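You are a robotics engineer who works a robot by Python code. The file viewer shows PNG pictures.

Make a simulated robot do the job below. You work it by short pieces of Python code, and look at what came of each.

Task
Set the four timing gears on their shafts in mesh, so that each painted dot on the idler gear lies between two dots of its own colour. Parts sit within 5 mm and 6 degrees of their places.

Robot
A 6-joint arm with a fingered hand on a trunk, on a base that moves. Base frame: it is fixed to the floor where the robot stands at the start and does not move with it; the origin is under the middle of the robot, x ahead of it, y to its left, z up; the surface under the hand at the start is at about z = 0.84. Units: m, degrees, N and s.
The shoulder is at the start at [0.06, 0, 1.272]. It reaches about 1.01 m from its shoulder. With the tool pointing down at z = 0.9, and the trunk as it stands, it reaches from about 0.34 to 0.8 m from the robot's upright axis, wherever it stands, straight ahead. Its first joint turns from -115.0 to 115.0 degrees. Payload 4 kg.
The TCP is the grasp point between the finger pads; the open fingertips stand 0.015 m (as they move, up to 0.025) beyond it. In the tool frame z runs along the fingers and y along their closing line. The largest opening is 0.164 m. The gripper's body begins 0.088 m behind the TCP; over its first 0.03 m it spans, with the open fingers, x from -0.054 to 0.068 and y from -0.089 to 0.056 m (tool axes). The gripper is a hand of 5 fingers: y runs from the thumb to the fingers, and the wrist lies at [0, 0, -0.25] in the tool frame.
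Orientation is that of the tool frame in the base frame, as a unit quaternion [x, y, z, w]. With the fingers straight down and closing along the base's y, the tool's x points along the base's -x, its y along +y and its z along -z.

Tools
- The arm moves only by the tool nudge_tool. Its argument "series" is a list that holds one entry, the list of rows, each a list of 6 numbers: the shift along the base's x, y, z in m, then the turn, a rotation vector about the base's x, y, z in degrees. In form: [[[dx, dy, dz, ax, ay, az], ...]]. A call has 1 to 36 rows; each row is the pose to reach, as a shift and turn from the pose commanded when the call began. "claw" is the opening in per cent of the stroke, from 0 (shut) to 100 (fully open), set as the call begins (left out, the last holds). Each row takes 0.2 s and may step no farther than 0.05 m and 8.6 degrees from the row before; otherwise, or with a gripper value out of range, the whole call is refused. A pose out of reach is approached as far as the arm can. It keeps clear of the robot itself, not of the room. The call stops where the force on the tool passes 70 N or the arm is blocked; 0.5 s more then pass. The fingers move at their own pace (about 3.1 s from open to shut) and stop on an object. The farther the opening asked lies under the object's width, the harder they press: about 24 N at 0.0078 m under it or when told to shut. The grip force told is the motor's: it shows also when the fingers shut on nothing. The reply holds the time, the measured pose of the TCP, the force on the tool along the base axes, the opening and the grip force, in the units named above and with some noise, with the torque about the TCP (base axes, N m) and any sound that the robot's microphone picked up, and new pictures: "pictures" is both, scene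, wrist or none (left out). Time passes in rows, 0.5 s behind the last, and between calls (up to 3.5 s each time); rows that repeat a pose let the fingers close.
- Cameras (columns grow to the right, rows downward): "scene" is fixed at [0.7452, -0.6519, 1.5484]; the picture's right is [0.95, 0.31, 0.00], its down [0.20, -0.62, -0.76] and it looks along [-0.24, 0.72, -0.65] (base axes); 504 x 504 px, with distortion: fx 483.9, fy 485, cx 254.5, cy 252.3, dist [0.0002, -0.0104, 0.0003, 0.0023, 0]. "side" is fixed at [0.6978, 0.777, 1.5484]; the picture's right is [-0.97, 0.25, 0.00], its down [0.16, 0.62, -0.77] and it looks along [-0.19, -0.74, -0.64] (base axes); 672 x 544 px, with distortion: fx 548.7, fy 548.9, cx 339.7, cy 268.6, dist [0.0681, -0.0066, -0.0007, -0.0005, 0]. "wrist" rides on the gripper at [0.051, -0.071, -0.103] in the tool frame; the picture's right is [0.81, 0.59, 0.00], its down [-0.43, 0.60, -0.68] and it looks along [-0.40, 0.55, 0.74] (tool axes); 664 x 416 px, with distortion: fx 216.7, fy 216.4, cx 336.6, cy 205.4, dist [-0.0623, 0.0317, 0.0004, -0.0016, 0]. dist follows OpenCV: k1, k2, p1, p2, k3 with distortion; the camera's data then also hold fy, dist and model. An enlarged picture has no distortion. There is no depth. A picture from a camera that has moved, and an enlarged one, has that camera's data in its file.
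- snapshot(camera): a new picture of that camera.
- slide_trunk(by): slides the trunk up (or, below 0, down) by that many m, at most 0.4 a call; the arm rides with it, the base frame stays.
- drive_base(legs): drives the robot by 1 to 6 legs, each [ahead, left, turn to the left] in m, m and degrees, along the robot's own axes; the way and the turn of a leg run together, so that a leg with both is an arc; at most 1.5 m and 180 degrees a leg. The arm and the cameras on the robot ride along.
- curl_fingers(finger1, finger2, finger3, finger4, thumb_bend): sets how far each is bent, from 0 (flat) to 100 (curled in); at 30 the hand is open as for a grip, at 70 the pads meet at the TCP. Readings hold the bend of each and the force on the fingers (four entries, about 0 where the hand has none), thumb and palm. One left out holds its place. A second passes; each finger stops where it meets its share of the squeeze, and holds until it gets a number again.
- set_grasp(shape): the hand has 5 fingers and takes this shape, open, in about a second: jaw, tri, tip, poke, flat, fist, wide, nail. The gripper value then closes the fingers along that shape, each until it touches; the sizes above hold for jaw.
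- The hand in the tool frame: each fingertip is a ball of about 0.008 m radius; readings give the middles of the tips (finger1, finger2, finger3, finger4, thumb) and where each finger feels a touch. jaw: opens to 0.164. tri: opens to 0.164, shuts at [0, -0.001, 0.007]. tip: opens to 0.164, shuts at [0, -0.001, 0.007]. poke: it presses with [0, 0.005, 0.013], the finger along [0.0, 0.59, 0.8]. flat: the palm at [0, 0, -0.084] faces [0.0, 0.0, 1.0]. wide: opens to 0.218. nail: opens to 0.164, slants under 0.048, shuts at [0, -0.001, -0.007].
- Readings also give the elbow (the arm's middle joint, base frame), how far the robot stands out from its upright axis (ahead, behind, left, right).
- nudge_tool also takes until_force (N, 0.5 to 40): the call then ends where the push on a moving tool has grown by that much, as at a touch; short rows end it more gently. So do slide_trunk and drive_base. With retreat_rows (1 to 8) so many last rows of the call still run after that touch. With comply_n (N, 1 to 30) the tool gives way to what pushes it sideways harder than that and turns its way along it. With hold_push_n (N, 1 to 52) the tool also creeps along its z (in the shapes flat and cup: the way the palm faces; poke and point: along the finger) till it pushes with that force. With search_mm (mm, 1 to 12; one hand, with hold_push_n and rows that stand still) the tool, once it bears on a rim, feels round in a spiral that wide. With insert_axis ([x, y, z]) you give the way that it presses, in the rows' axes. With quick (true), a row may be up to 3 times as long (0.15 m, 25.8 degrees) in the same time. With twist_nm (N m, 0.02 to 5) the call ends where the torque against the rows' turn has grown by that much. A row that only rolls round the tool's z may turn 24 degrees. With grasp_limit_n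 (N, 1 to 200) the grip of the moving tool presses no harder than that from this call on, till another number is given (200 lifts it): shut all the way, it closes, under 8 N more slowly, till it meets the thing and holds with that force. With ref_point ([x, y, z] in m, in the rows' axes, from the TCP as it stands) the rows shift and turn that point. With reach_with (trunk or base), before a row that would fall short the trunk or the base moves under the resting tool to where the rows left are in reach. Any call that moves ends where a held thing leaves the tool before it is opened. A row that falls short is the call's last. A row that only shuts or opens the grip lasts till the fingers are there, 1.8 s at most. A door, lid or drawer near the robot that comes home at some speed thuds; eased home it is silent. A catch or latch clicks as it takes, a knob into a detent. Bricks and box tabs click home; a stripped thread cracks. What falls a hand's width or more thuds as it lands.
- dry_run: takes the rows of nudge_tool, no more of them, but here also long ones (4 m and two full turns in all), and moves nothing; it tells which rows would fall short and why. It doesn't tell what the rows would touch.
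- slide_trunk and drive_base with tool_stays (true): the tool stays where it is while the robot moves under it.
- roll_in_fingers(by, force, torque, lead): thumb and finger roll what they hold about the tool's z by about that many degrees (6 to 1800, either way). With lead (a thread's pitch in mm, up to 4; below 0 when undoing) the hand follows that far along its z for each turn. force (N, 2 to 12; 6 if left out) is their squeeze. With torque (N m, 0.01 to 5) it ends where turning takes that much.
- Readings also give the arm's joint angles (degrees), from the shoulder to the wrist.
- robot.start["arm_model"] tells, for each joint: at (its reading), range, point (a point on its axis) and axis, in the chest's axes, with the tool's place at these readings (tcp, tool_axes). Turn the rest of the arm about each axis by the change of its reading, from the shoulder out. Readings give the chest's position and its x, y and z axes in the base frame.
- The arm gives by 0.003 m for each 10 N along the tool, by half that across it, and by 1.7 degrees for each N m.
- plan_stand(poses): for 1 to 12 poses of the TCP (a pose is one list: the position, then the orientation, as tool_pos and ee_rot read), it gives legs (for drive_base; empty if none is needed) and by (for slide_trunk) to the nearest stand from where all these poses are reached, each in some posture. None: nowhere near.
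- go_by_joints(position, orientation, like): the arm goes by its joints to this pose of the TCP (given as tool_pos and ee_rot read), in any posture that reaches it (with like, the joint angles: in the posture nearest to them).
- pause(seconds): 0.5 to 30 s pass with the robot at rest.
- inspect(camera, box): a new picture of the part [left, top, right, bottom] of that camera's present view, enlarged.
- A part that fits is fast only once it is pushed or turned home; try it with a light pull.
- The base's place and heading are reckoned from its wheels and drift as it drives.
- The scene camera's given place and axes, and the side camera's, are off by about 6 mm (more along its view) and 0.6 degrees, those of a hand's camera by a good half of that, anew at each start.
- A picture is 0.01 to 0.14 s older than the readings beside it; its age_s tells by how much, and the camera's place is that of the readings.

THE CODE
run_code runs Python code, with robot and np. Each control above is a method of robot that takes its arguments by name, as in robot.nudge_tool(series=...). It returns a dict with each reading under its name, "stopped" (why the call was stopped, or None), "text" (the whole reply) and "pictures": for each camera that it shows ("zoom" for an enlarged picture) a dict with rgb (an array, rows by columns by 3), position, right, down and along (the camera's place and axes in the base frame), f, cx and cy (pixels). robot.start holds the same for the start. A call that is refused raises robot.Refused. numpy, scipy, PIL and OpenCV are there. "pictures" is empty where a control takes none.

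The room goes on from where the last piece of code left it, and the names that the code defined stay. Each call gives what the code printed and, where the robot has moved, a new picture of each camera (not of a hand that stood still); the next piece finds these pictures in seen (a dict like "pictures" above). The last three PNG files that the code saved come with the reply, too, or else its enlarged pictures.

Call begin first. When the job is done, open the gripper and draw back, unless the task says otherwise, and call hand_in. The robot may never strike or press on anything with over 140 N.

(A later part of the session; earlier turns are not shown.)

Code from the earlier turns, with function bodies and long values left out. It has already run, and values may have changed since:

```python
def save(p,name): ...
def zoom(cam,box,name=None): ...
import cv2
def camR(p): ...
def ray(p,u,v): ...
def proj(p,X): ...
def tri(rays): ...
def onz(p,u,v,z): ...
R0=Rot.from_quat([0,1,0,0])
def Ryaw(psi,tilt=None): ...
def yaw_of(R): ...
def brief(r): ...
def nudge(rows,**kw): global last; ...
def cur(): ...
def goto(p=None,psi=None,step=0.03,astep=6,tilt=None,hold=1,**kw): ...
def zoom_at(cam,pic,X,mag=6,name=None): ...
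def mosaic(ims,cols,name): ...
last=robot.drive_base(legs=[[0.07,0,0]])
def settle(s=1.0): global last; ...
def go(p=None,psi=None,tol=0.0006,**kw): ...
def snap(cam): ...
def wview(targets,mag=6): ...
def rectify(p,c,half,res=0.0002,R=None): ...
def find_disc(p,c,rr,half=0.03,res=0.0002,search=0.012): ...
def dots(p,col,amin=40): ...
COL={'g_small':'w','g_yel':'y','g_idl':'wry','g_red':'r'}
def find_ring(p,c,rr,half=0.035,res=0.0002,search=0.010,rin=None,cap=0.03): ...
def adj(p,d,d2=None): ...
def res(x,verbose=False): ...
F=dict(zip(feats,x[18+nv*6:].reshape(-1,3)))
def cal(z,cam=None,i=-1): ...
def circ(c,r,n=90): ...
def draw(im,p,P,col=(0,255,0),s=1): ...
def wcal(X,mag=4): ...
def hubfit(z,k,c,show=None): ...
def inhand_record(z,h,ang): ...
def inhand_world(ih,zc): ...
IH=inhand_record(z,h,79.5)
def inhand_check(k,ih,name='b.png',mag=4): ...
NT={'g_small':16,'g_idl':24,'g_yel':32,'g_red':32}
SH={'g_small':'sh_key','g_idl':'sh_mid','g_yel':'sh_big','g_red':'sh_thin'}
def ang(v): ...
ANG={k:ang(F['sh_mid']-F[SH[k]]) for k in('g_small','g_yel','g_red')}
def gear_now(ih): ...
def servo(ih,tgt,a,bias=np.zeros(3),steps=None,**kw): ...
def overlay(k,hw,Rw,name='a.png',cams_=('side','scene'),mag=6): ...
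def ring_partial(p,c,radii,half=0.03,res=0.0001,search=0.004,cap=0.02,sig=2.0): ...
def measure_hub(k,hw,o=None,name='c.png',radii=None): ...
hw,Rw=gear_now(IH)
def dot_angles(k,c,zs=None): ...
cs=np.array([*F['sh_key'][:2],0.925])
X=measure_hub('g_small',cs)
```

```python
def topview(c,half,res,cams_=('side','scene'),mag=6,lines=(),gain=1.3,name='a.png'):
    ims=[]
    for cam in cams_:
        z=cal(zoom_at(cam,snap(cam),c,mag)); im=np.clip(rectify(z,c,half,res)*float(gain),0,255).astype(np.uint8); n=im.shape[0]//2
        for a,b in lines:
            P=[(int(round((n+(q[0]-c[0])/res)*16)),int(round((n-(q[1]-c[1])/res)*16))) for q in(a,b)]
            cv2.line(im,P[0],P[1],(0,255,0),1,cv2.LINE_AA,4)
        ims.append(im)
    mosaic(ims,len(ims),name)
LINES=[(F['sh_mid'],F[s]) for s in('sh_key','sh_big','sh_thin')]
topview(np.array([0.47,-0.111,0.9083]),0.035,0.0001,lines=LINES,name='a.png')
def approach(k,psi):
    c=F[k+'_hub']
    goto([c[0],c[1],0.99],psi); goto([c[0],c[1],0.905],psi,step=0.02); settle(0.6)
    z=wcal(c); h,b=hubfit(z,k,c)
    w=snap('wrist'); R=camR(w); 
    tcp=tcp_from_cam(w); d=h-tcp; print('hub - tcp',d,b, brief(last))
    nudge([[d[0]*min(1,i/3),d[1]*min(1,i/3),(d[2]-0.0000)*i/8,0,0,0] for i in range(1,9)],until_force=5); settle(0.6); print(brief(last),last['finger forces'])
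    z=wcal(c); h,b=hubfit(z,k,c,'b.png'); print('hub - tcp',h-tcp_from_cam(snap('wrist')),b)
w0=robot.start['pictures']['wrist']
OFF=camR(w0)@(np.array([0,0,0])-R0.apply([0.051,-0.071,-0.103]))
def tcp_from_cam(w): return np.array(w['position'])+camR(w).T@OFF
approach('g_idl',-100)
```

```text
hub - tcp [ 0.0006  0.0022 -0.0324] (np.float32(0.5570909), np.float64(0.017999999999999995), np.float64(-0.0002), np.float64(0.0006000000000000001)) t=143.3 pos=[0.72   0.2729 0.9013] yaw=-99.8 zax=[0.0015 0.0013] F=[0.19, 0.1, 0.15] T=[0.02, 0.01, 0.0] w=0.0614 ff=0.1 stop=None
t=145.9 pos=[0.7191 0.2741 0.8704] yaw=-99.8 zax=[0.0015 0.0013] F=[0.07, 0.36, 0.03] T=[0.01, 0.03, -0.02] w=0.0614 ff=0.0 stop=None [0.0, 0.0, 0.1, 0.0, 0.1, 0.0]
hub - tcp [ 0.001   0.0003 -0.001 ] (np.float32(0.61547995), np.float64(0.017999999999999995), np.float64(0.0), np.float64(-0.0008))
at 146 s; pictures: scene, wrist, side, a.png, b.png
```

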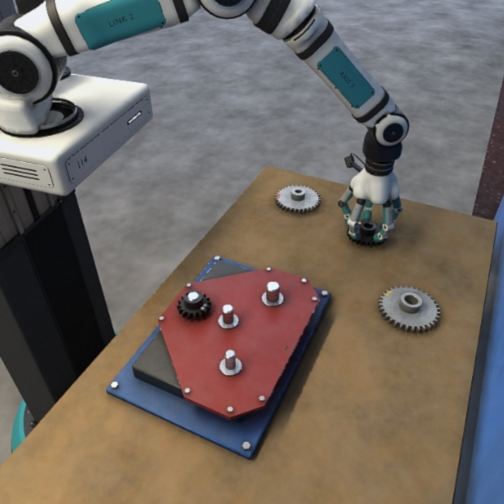

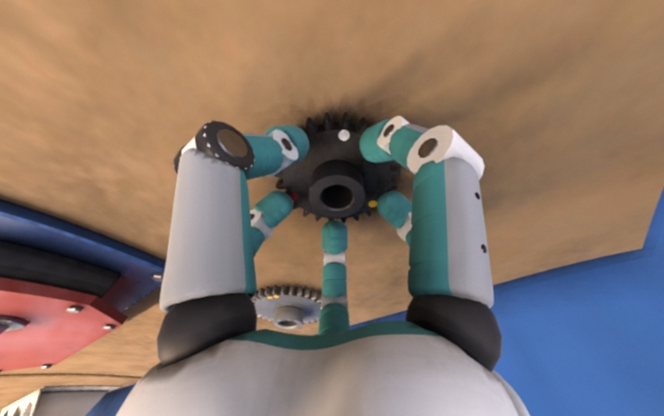

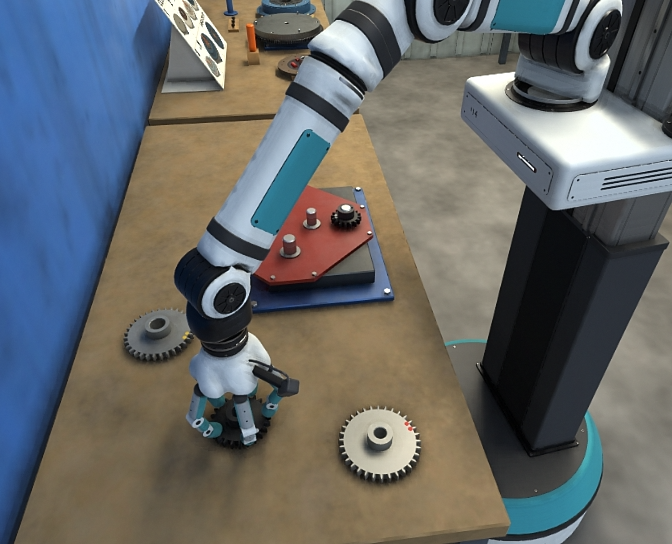

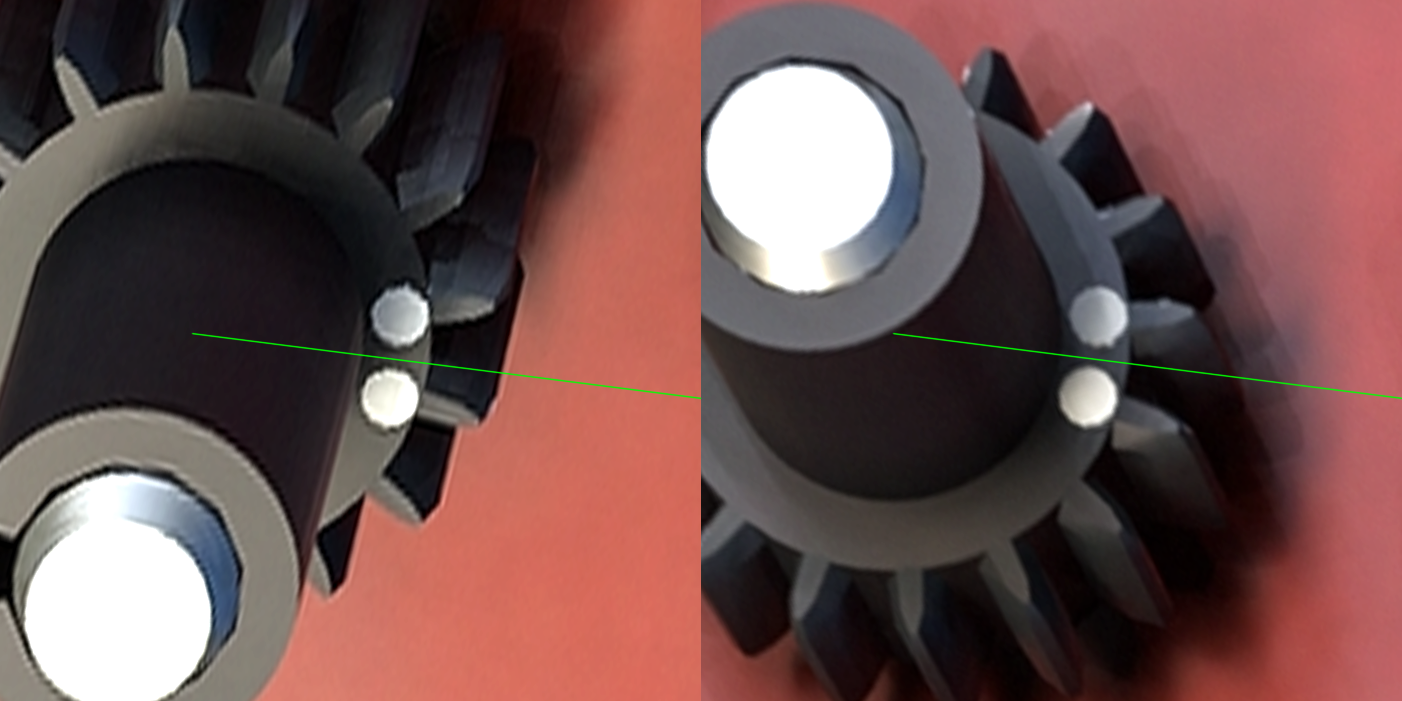

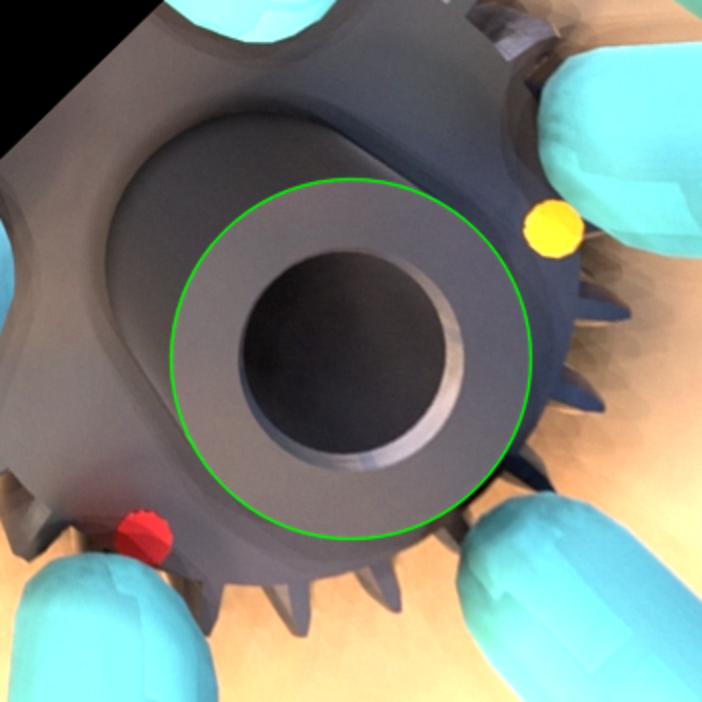

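```python
def grasp(k,ang0,mag=3,force=20):
    c=F[k+'_hub']
    nudge([[0]*6]*6,claw=0,grasp_limit_n=force); settle(0.6); print(brief(last),last['finger forces'])
    z=wcal(c,mag); h,b=hubfit(z,k,c); print('hub',h,b,'hub - tcp',h-tcp_from_cam(snap('wrist')))
    dot_angles(k,np.array([h[0],h[1],h[2]-0.0177]),{'side':z,'scene':z})
    return z,h
nudge([[0.0008,0.0002,-0.0007,0,0,0]]*2)
z,h=grasp('g_idl',127.4); save(z,'a.png')
X=measure_hub('g_idl',F['g_idl_hub']); dot_angles('g_idl',np.array([*X[:2],0.8523]))
```

```text
t=150.5 pos=[0.7198 0.2754 0.8689] yaw=-99.8 zax=[0.0015 0.0013] F=[-0.06, 0.21, -2.1] T=[0.0, -0.01, 0.0] w=0.0297 ff=20.3 stop=None [18.1, 19.0, 18.0, 19.5, 16.5, 0.0]
hub [0.721  0.2769 0.87  ] (np.float32(0.39487818), np.float64(0.017799999999999996), np.float64(0.0008), np.float64(0.0012000000000000001)) hub - tcp [-0.0002 -0.0001  0.0008]
side w [(np.float64(126.0), np.float64(34.7))] mean 126.03
side r [] mean None
side y [] mean None
scene w [(np.float64(126.0), np.float64(34.7))] mean 126.03
scene r [] mean None
scene y [] mean None
side [0.  0.2 0. ] 0.33
scene [0.1 0.8 0. ] 0.43
hub [0.7203 0.2761 0.8703] res mm [0.0613 0.0613] vs shaft mm [196.6969 394.238  -57.5684]
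side w [] mean None
side r [] mean None
side y [] mean None
scene w [] mean None
scene r [] mean None
scene y [] mean None
at 151 s; pictures: scene, wrist, side, a.png, c.png
```

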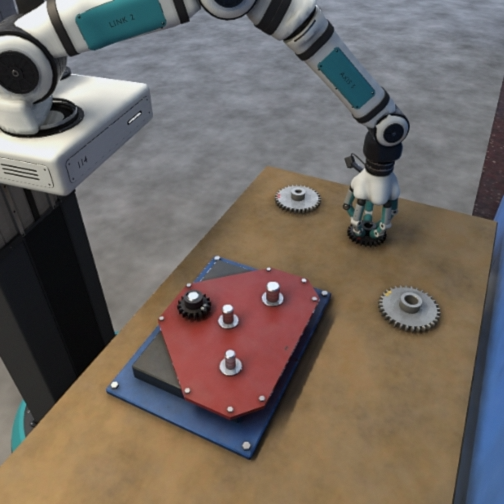

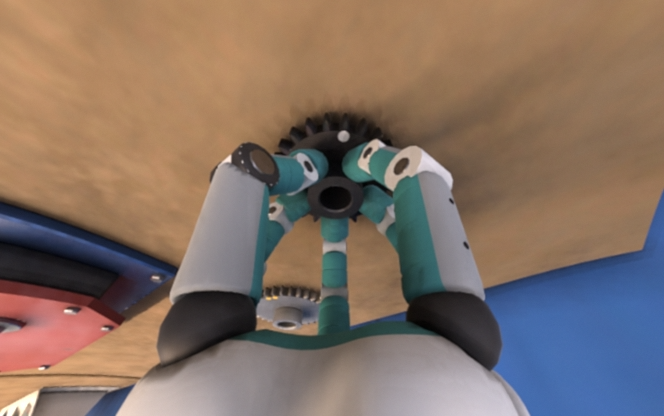

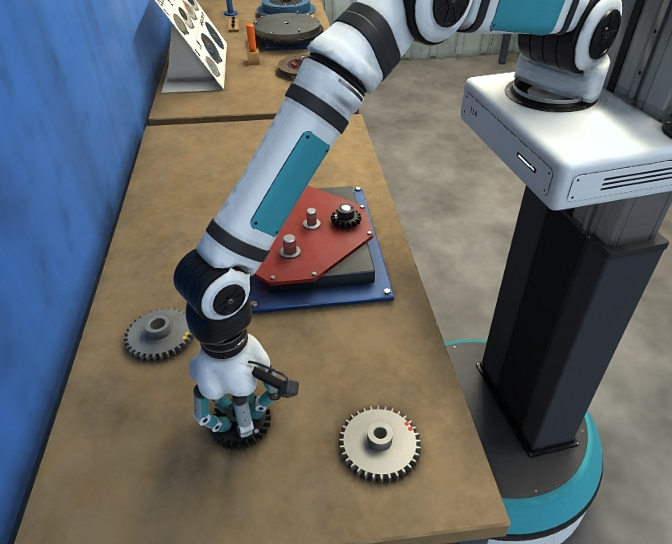

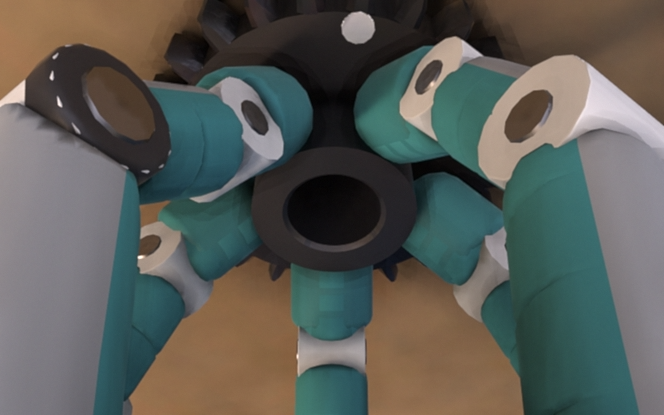

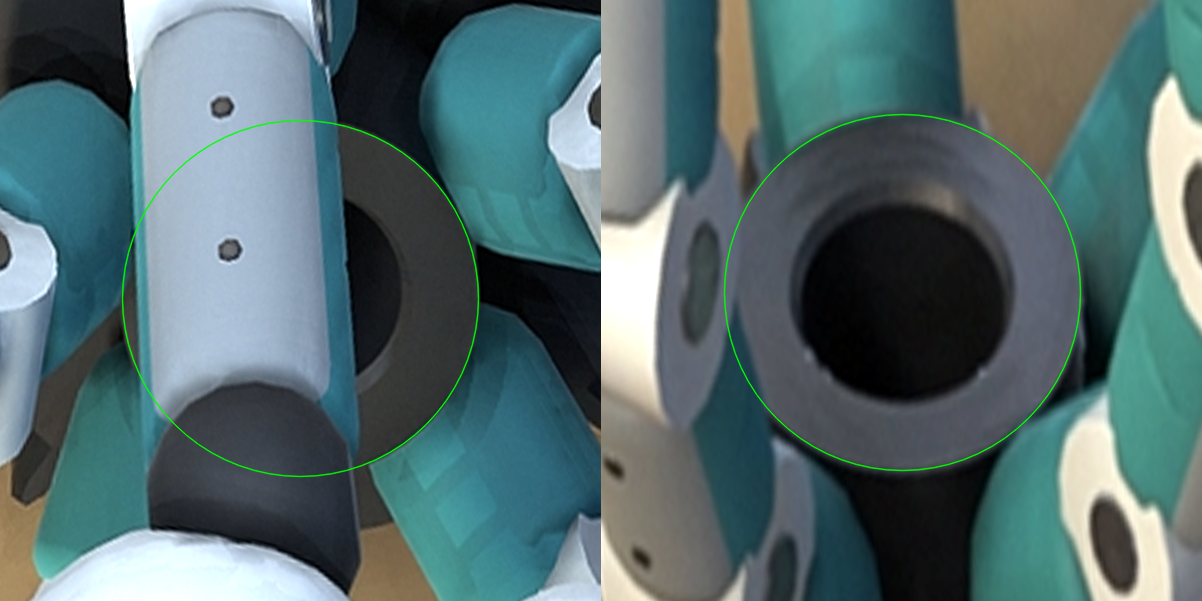

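```python
IH=inhand_record(z,h,126.3)
def lift():
    nudge([[0,0,0.005*i,0,0,0] for i in range(1,7)]+[[0,0,0.03+0.02*i,0,0,0] for i in range(1,6)]); settle(0.6); print(brief(last),last['finger forces'])
lift()
k='g_idl'
goto([*F[SH[k]][:2],0.995],-99.8+(ANG[k]-126.3),step=0.02,astep=4); settle(0.6); print(brief(last))
tgt=np.array([*F[SH[k]][:2],0.968])
hw,Rw=servo(IH,tgt,ANG[k])
X=measure_hub(k,hw); o=overlay(k,X,Rw); inhand_check(k,IH,mag=3)
dot_angles(k,X-[0,0,0.0177],o)
```

```text
t=153.9 pos=[0.7202 0.2743 0.9994] yaw=-99.8 zax=[0.0015 0.0013] F=[0.06, -0.1, -5.24] T=[-0.02, -0.03, 0.02] w=0.0297 ff=20.3 stop=None [19.1, 19.6, 18.9, 19.4, 16.4, 0.0]
t=160.1 pos=[ 0.5221 -0.1165  0.9963] yaw=-53.3 zax=[ 0.0018 -0.0009] F=[-0.56, 0.37, -5.21] T=[0.02, -0.06, 0.02] w=0.0293 ff=19.6 stop=None
gear err mm [ 0.5307  0.2811 -0.1105] yaw err 0.11099605800089307 tilt deg [-0.25   -0.0665]
side [1.1 2.2 0. ] 0.37
scene [ 1.1 -0.5  0. ] 0.35
hub [ 0.5248 -0.1174  0.9668] res mm [0.048 0.048] vs shaft mm [ 1.2644  0.7736 38.9441]
side w [] mean None
side r [] mean None
side y [] mean None
scene w [] mean None
scene r [] mean None
scene y [] mean None
at 162 s; pictures: scene, wrist, side, c.png, a.png, b.png
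```

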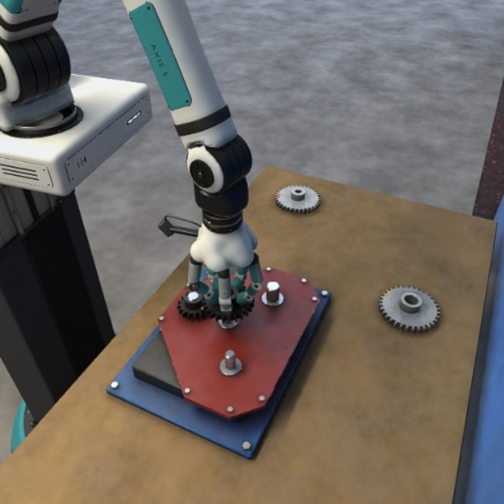

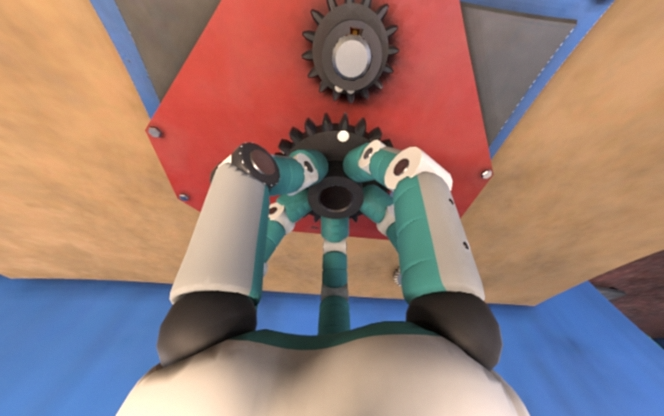

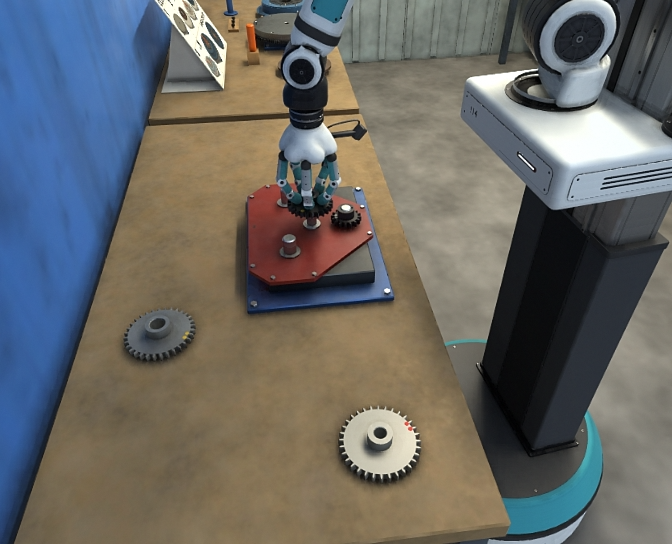

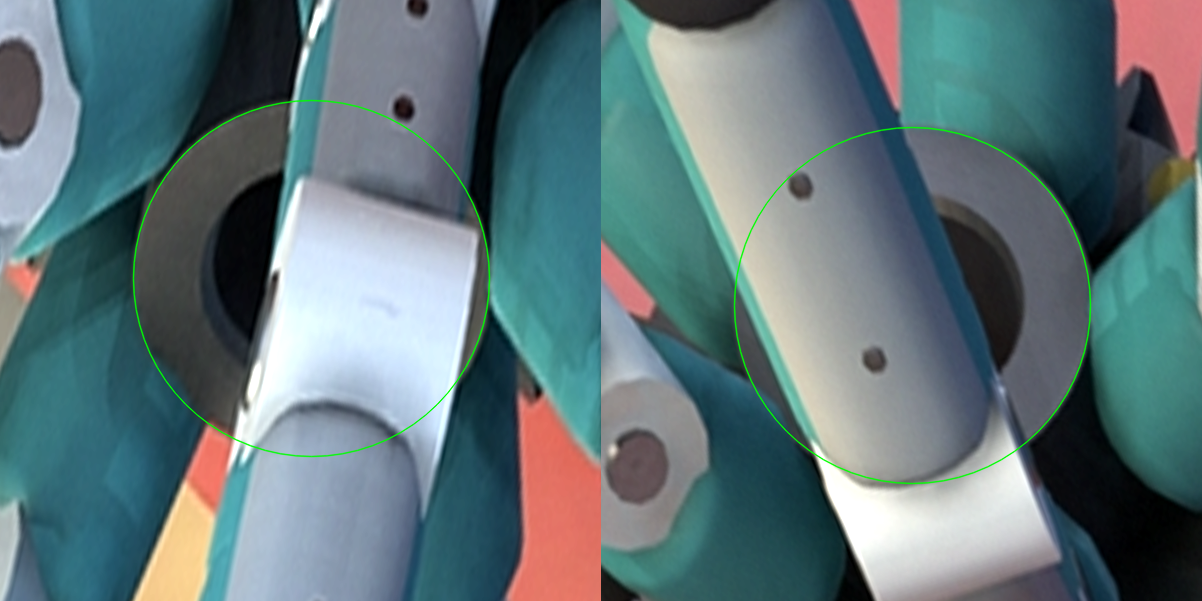

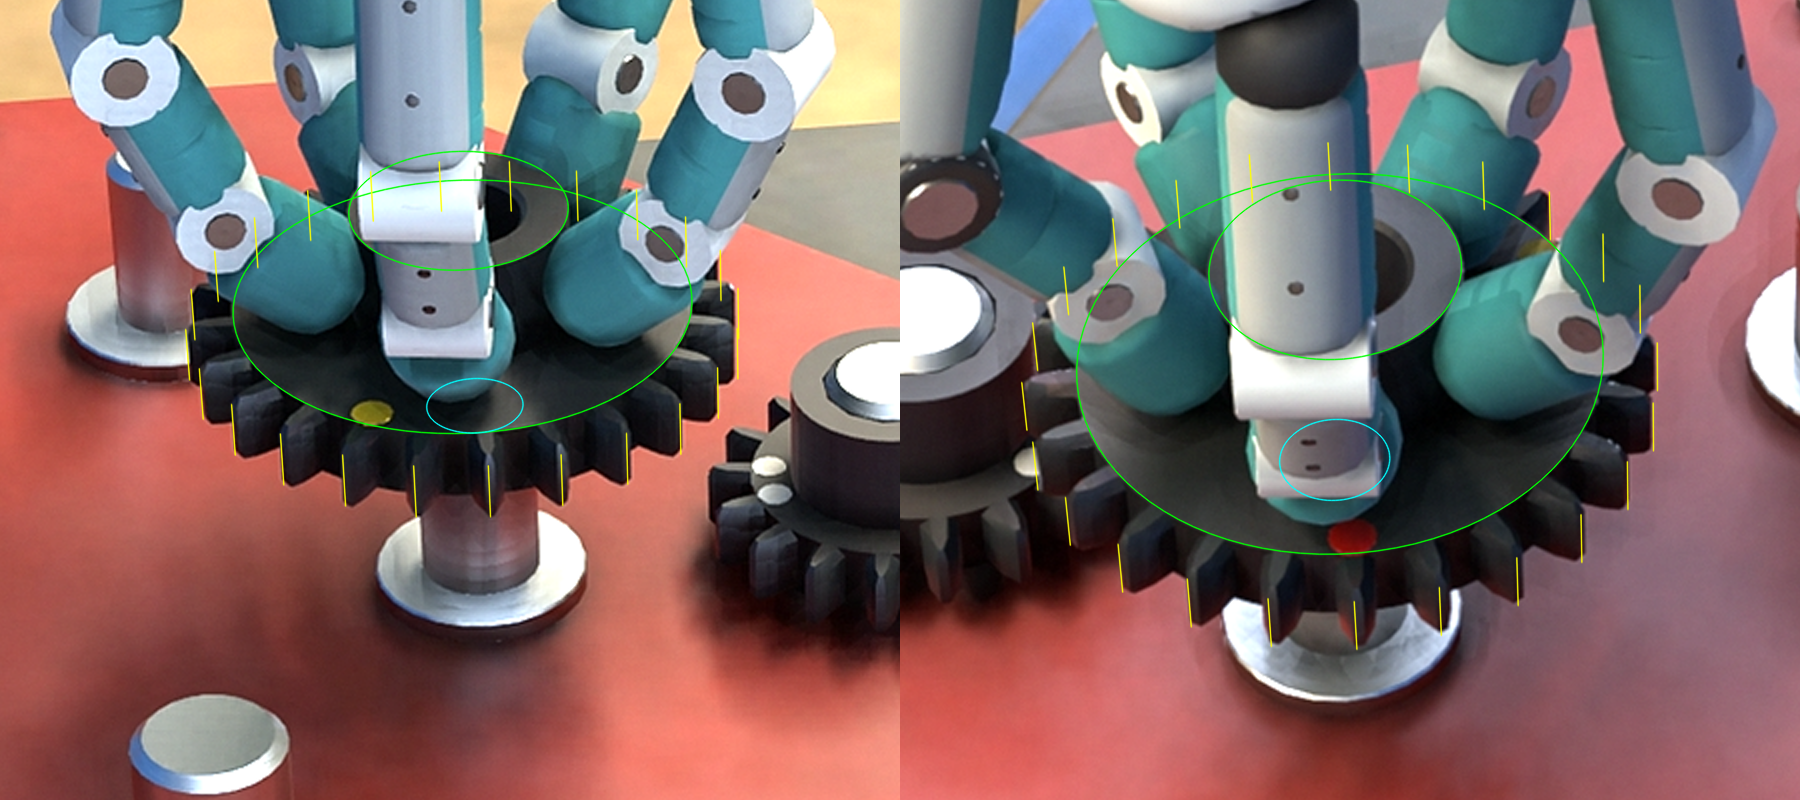

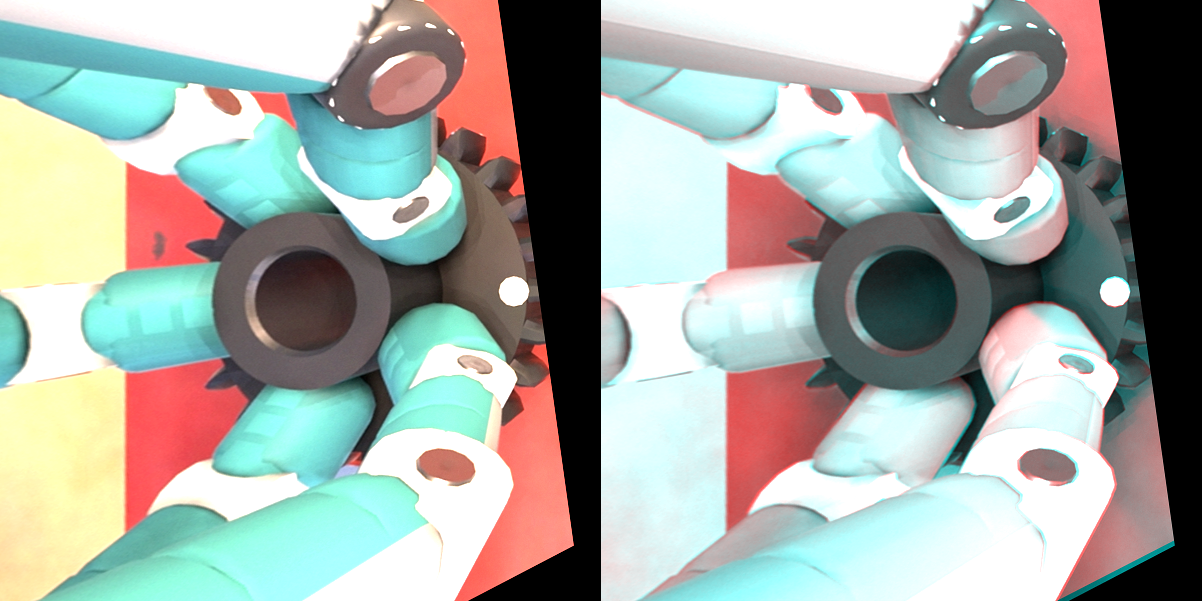

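```python
d=F[SH[k]]-X; nudge([[d[0],d[1],-0.005,0,0,0]]*2); settle(0.6)
X=measure_hub(k,X+[d[0],d[1],-0.005]); d=F[SH[k]]-X
dz=0.941-X[2]
if np.linalg.norm(d[:2])<0.001:
    nudge([[d[0],d[1],dz*i/14,0,0,0] for i in range(1,15)],until_force=6); print(brief(last)); settle(0.5); print(brief(last))
hw,Rw=gear_now(IH); X=measure_hub(k,hw); o=overlay(k,X,Rw)
save(wcal(np.array([0.483,-0.113,0.915]),4),'b.png')
```

```text
side [0.4 1.1 0. ] 0.39
scene [ 0.4 -0.9  0. ] 0.31
hub [ 0.5237 -0.1183  0.961 ] res mm [0.0356 0.0356] vs shaft mm [ 0.1271 -0.1659 33.1281]
t=166.3 pos=[ 0.5232 -0.119   0.9396] yaw=-53.3 zax=[0.0045 0.0045] F=[-0.9, 1.5, -4.2] T=[0.01, 0.09, 0.02] w=0.0293 ff=20.4 stop=None
t=166.8 pos=[ 0.5232 -0.1189  0.9394] yaw=-53.3 zax=[0.0045 0.0045] F=[-1.75, 2.46, -4.06] T=[0.04, 0.06, -0.01] w=0.0293 ff=19.7 stop=None
side [1.  0.5 0. ] 0.36
scene [ 1.1 -0.1  0. ] 0.28
hub [ 0.5238 -0.1187  0.9412] res mm [0.0367 0.0367] vs shaft mm [ 0.2057 -0.5452 13.3453]
at 167 s; pictures: scene, wrist, side, c.png, a.png, b.png
```

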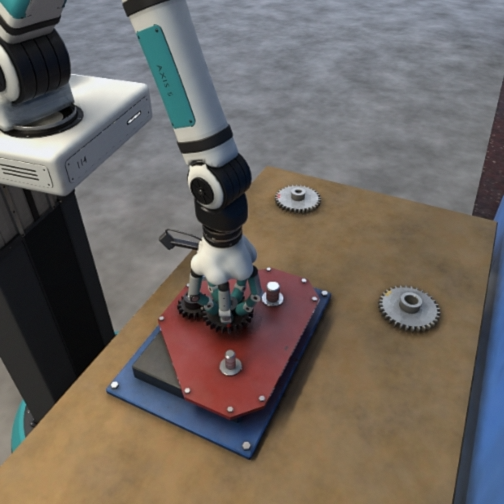

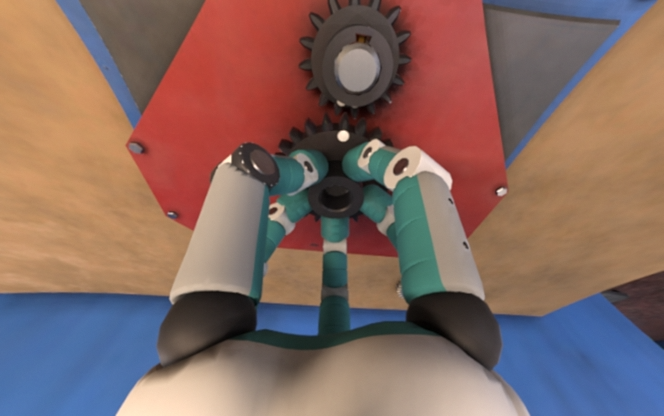

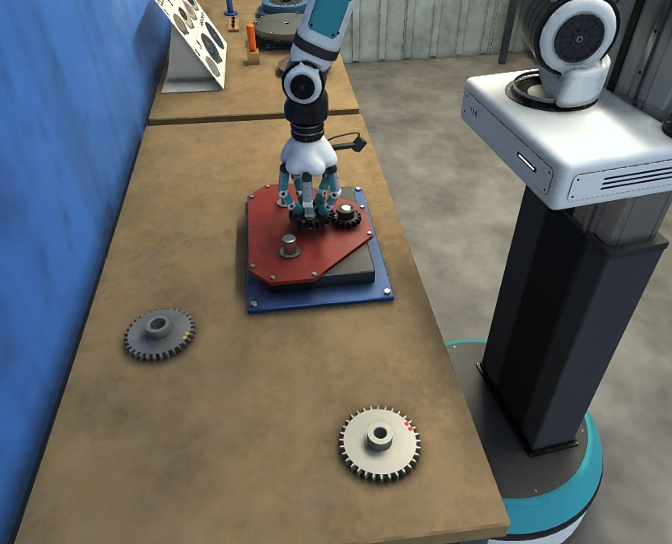

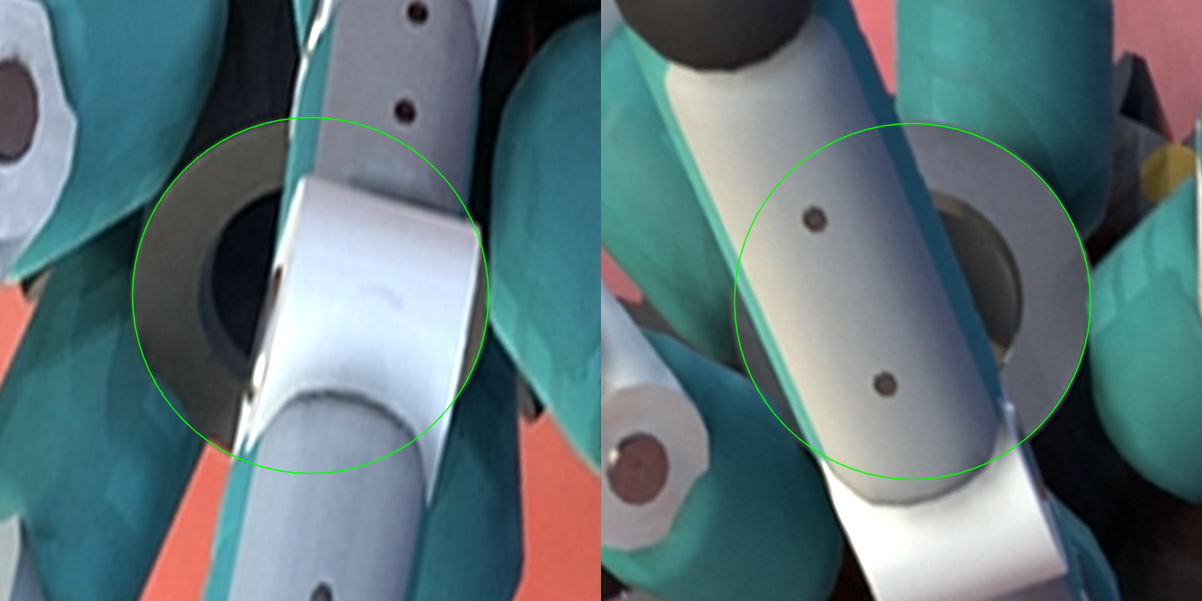

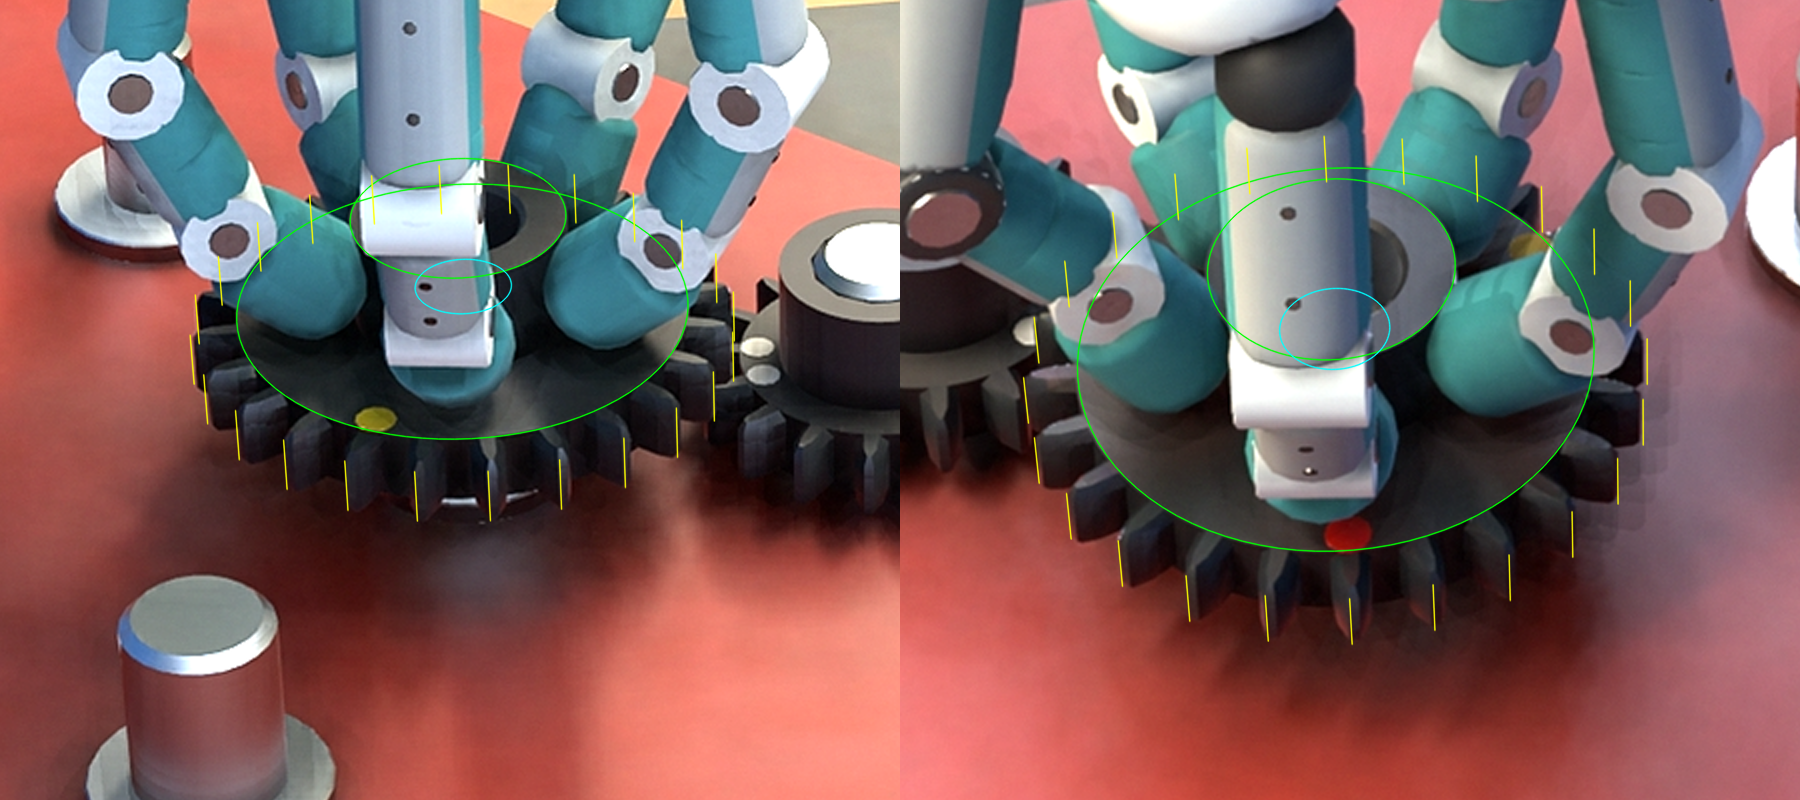

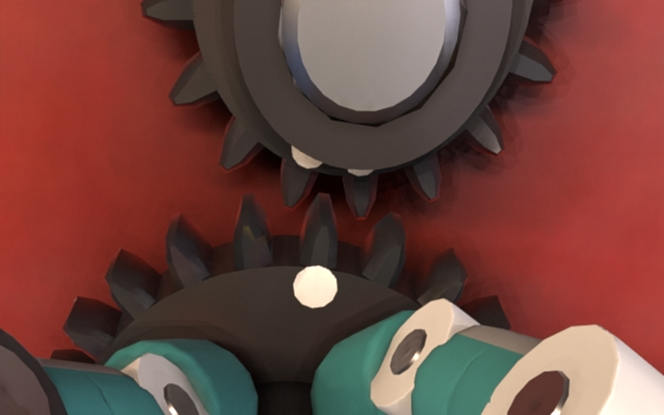

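```python
nudge([[-0.0005,0.0007,-0.001*i,0,0,0] for i in range(1,20)],until_force=7); print(brief(last)); settle(0.5); print(brief(last))
hw,Rw=gear_now(IH); X=measure_hub(k,hw); o=overlay(k,X,Rw)
save(wcal(np.array([0.483,-0.113,0.91]),4),'b.png')
```

```text
t=171.3 pos=[ 0.5215 -0.1206  0.9259] yaw=-53.3 zax=[0.0063 0.0036] F=[0.1, -0.3, -5.0] T=[0.0, -0.02, 0.01] w=0.0295 ff=19.9 stop=stopped in row 19: the force on the tool changed by as much as was asked; the commanded pose now lies on the row's line, as far along as the tool got
t=171.8 pos=[ 0.5217 -0.1206  0.926 ] yaw=-53.3 zax=[0.0063 0.0036] F=[-0.01, 0.06, -5.15] T=[0.03, -0.02, 0.04] w=0.0295 ff=19.8 stop=None
side [ 1.1 -0.6  0. ] 0.32
scene [1.  0.1 0. ] 0.27
hub [ 0.5237 -0.1184  0.926 ] res mm [0.035 0.035] vs shaft mm [ 0.1582 -0.2301 -1.8604]
at 172 s; pictures: scene, wrist, side, c.png, a.png, b.png
```

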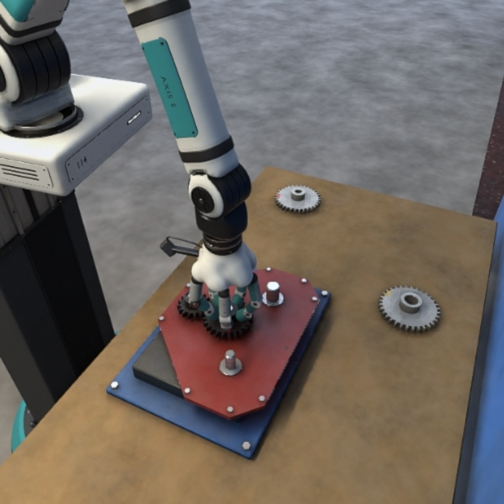

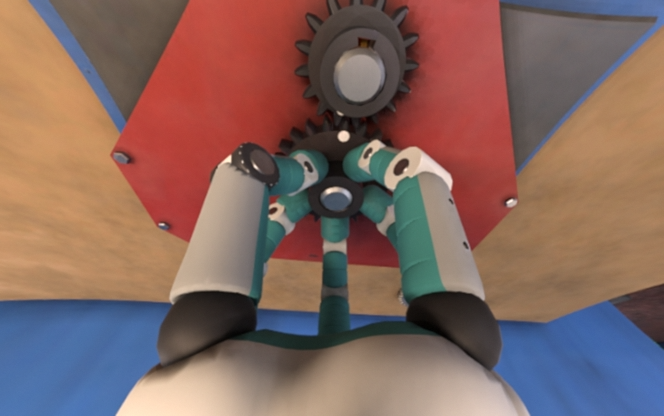

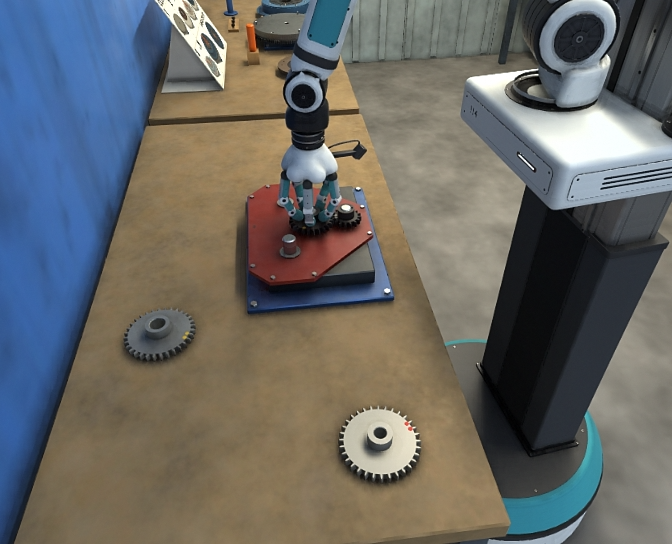

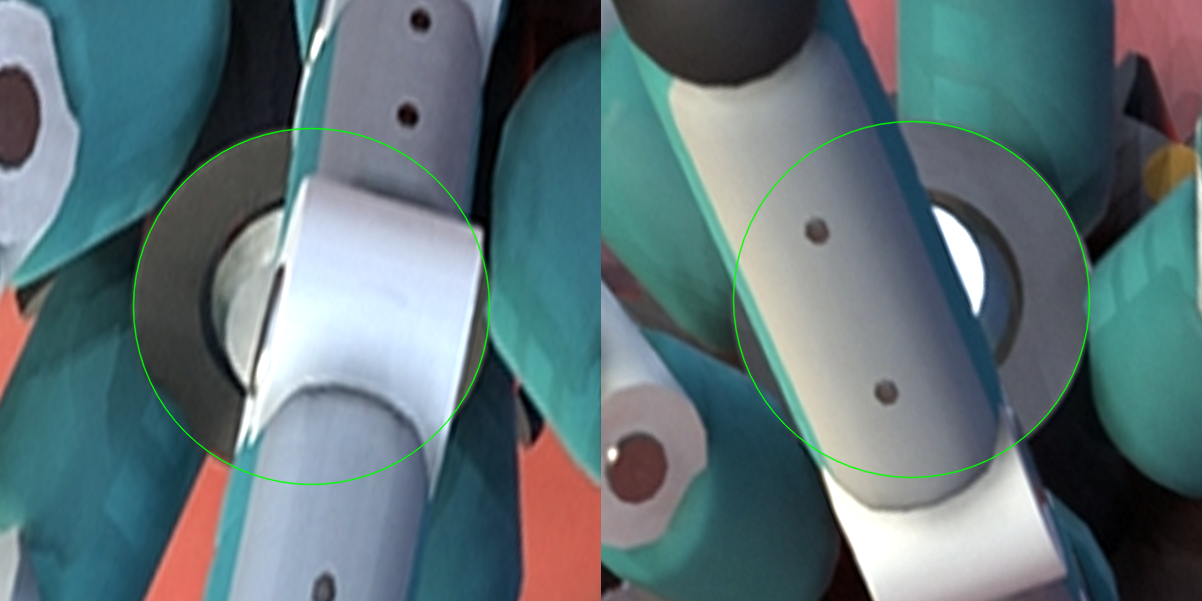

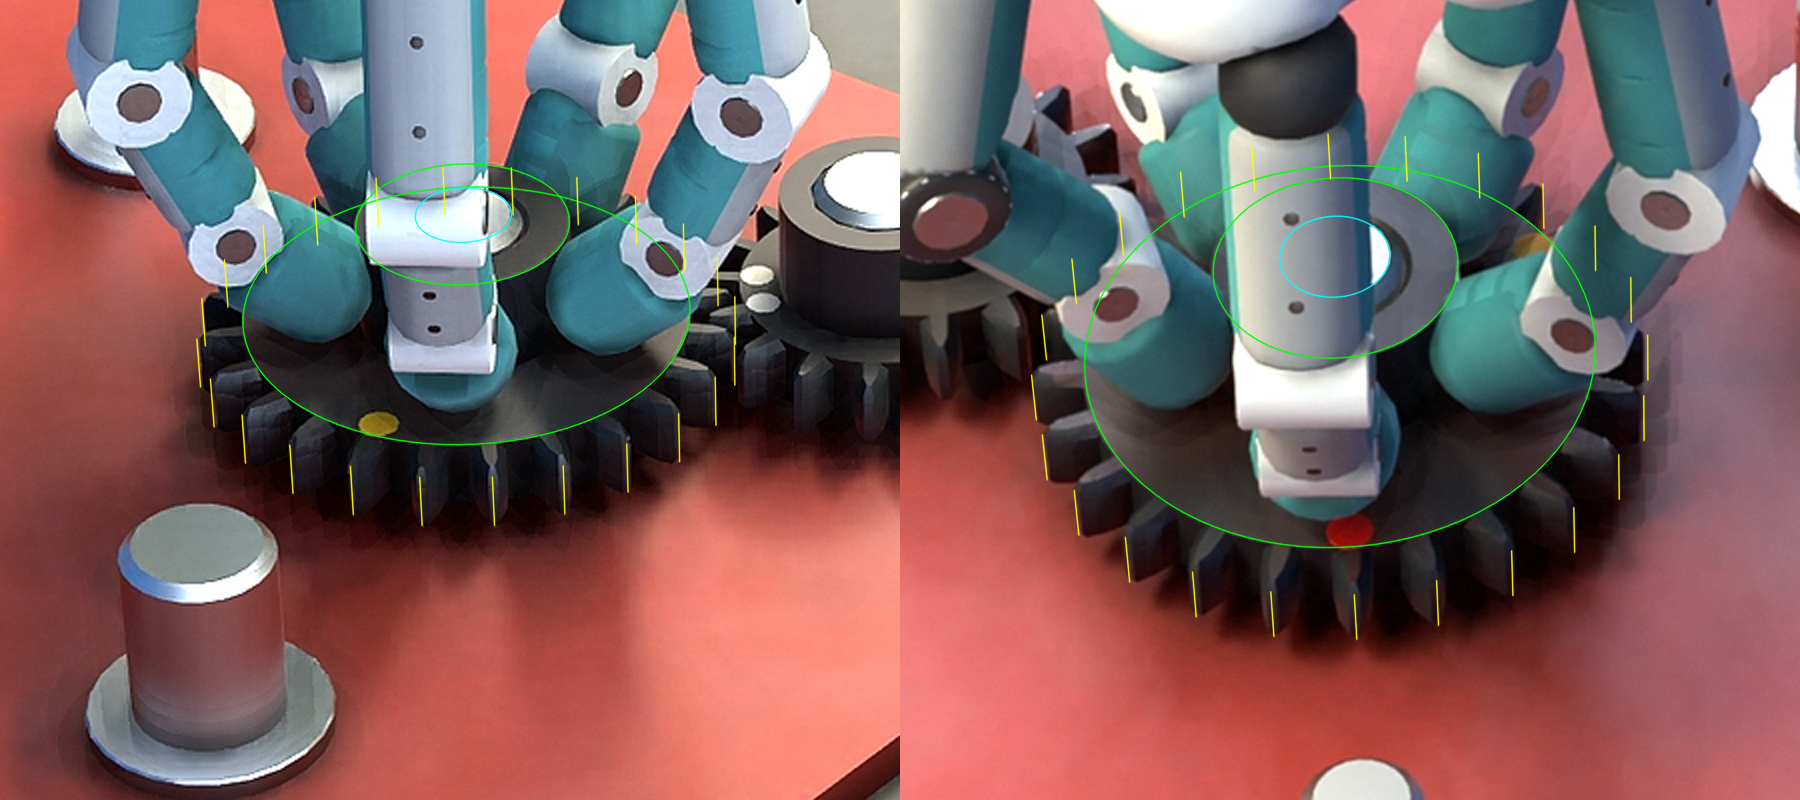

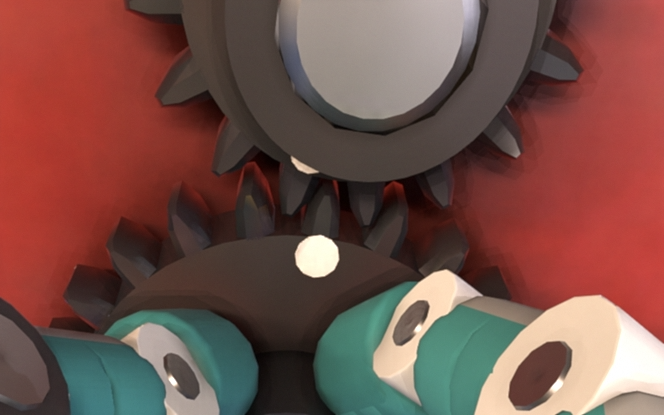

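```python
def release():
    nudge([[0,0,-0.0012,0,0,0]]*2); settle(0.5); print(brief(last))
    nudge([[0]*6]*5,claw=32); print(brief(last),last['finger forces'])
    nudge([[0,0,0.008*i,0,0,0] for i in range(1,5)]+[[0,0,0.032+0.02*i,0,0,0] for i in range(1,3)]); print(brief(last))
    nudge([[0]*6]*2,claw=40)
release()
goto([0.78,0.06,1.0],-82); settle(0.5)
topview(np.array([*F['sh_mid'][:2],0.9083])+[-0.012,0,0],0.065,0.00017,lines=LINES,name='a.png')
dot_angles('g_idl',np.array([*F['sh_mid'][:2],0.9083]))
approach('g_yel',-82)
```

```text
t=173.2 pos=[ 0.5217 -0.1206  0.9257] yaw=-53.2 zax=[0.0045 0.0045] F=[0.95, 0.8, -0.59] T=[-0.02, 0.02, 0.01] w=0.0295 ff=19.7 stop=None
t=175.8 pos=[ 0.5214 -0.1207  0.9262] yaw=-53.2 zax=[0.0045 0.0045] F=[-0.34, 0.05, -0.41] T=[0.0, -0.01, -0.03] w=0.0525 ff=0.0 stop=None [0.1, 0.1, 0.1, 0.0, 0.1, 0.0]
t=177.6 pos=[ 0.5229 -0.1184  0.9971] yaw=-53.2 zax=[0.0045 0.0045] F=[-0.5, 0.5, 1.0] T=[0.0, -0.02, -0.02] w=0.0525 ff=0.0 stop=None
side w [(np.float64(173.4), np.float64(34.8))] mean 173.45
side r [(np.float64(-66.4), np.float64(35.7))] mean -66.37
side y [(np.float64(52.9), np.float64(34.7))] mean 52.91
scene w [(np.float64(173.6), np.float64(35.0))] mean 173.65
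scene r [(np.float64(-67.6), np.float64(35.1))] mean -67.58
scene y [(np.float64(52.9), np.float64(34.3))] mean 52.91
hub - tcp [-0.0014 -0.0017 -0.0385] (np.float32(0.6481359), np.float64(0.019899999999999998), np.float64(-0.0008), np.float64(0.0)) t=185.5 pos=[0.8349 0.0657 0.9076] yaw=-82.1 zax=[0.0053 0.006 ] F=[-0.24, -0.04, 0.14] T=[-0.01, 0.0, 0.02] w=0.0657 ff=0.1 stop=None
t=188.2 pos=[0.833  0.0632 0.8687] yaw=-82.1 zax=[0.0039 0.0045] F=[0.02, -0.2, 2.34] T=[-0.1, -0.04, 0.01] w=0.0661 ff=0.0 stop=None [0.1, 0.0, 1.5, 0.9, 0.1, 0.0]
hub - tcp [-0.0002 -0.0006  0.0018] (np.float32(0.6754833), np.float64(0.019999999999999997), np.float64(0.0004), np.float64(-0.001))
at 188 s; pictures: scene, wrist, side, a.png, b.png
```

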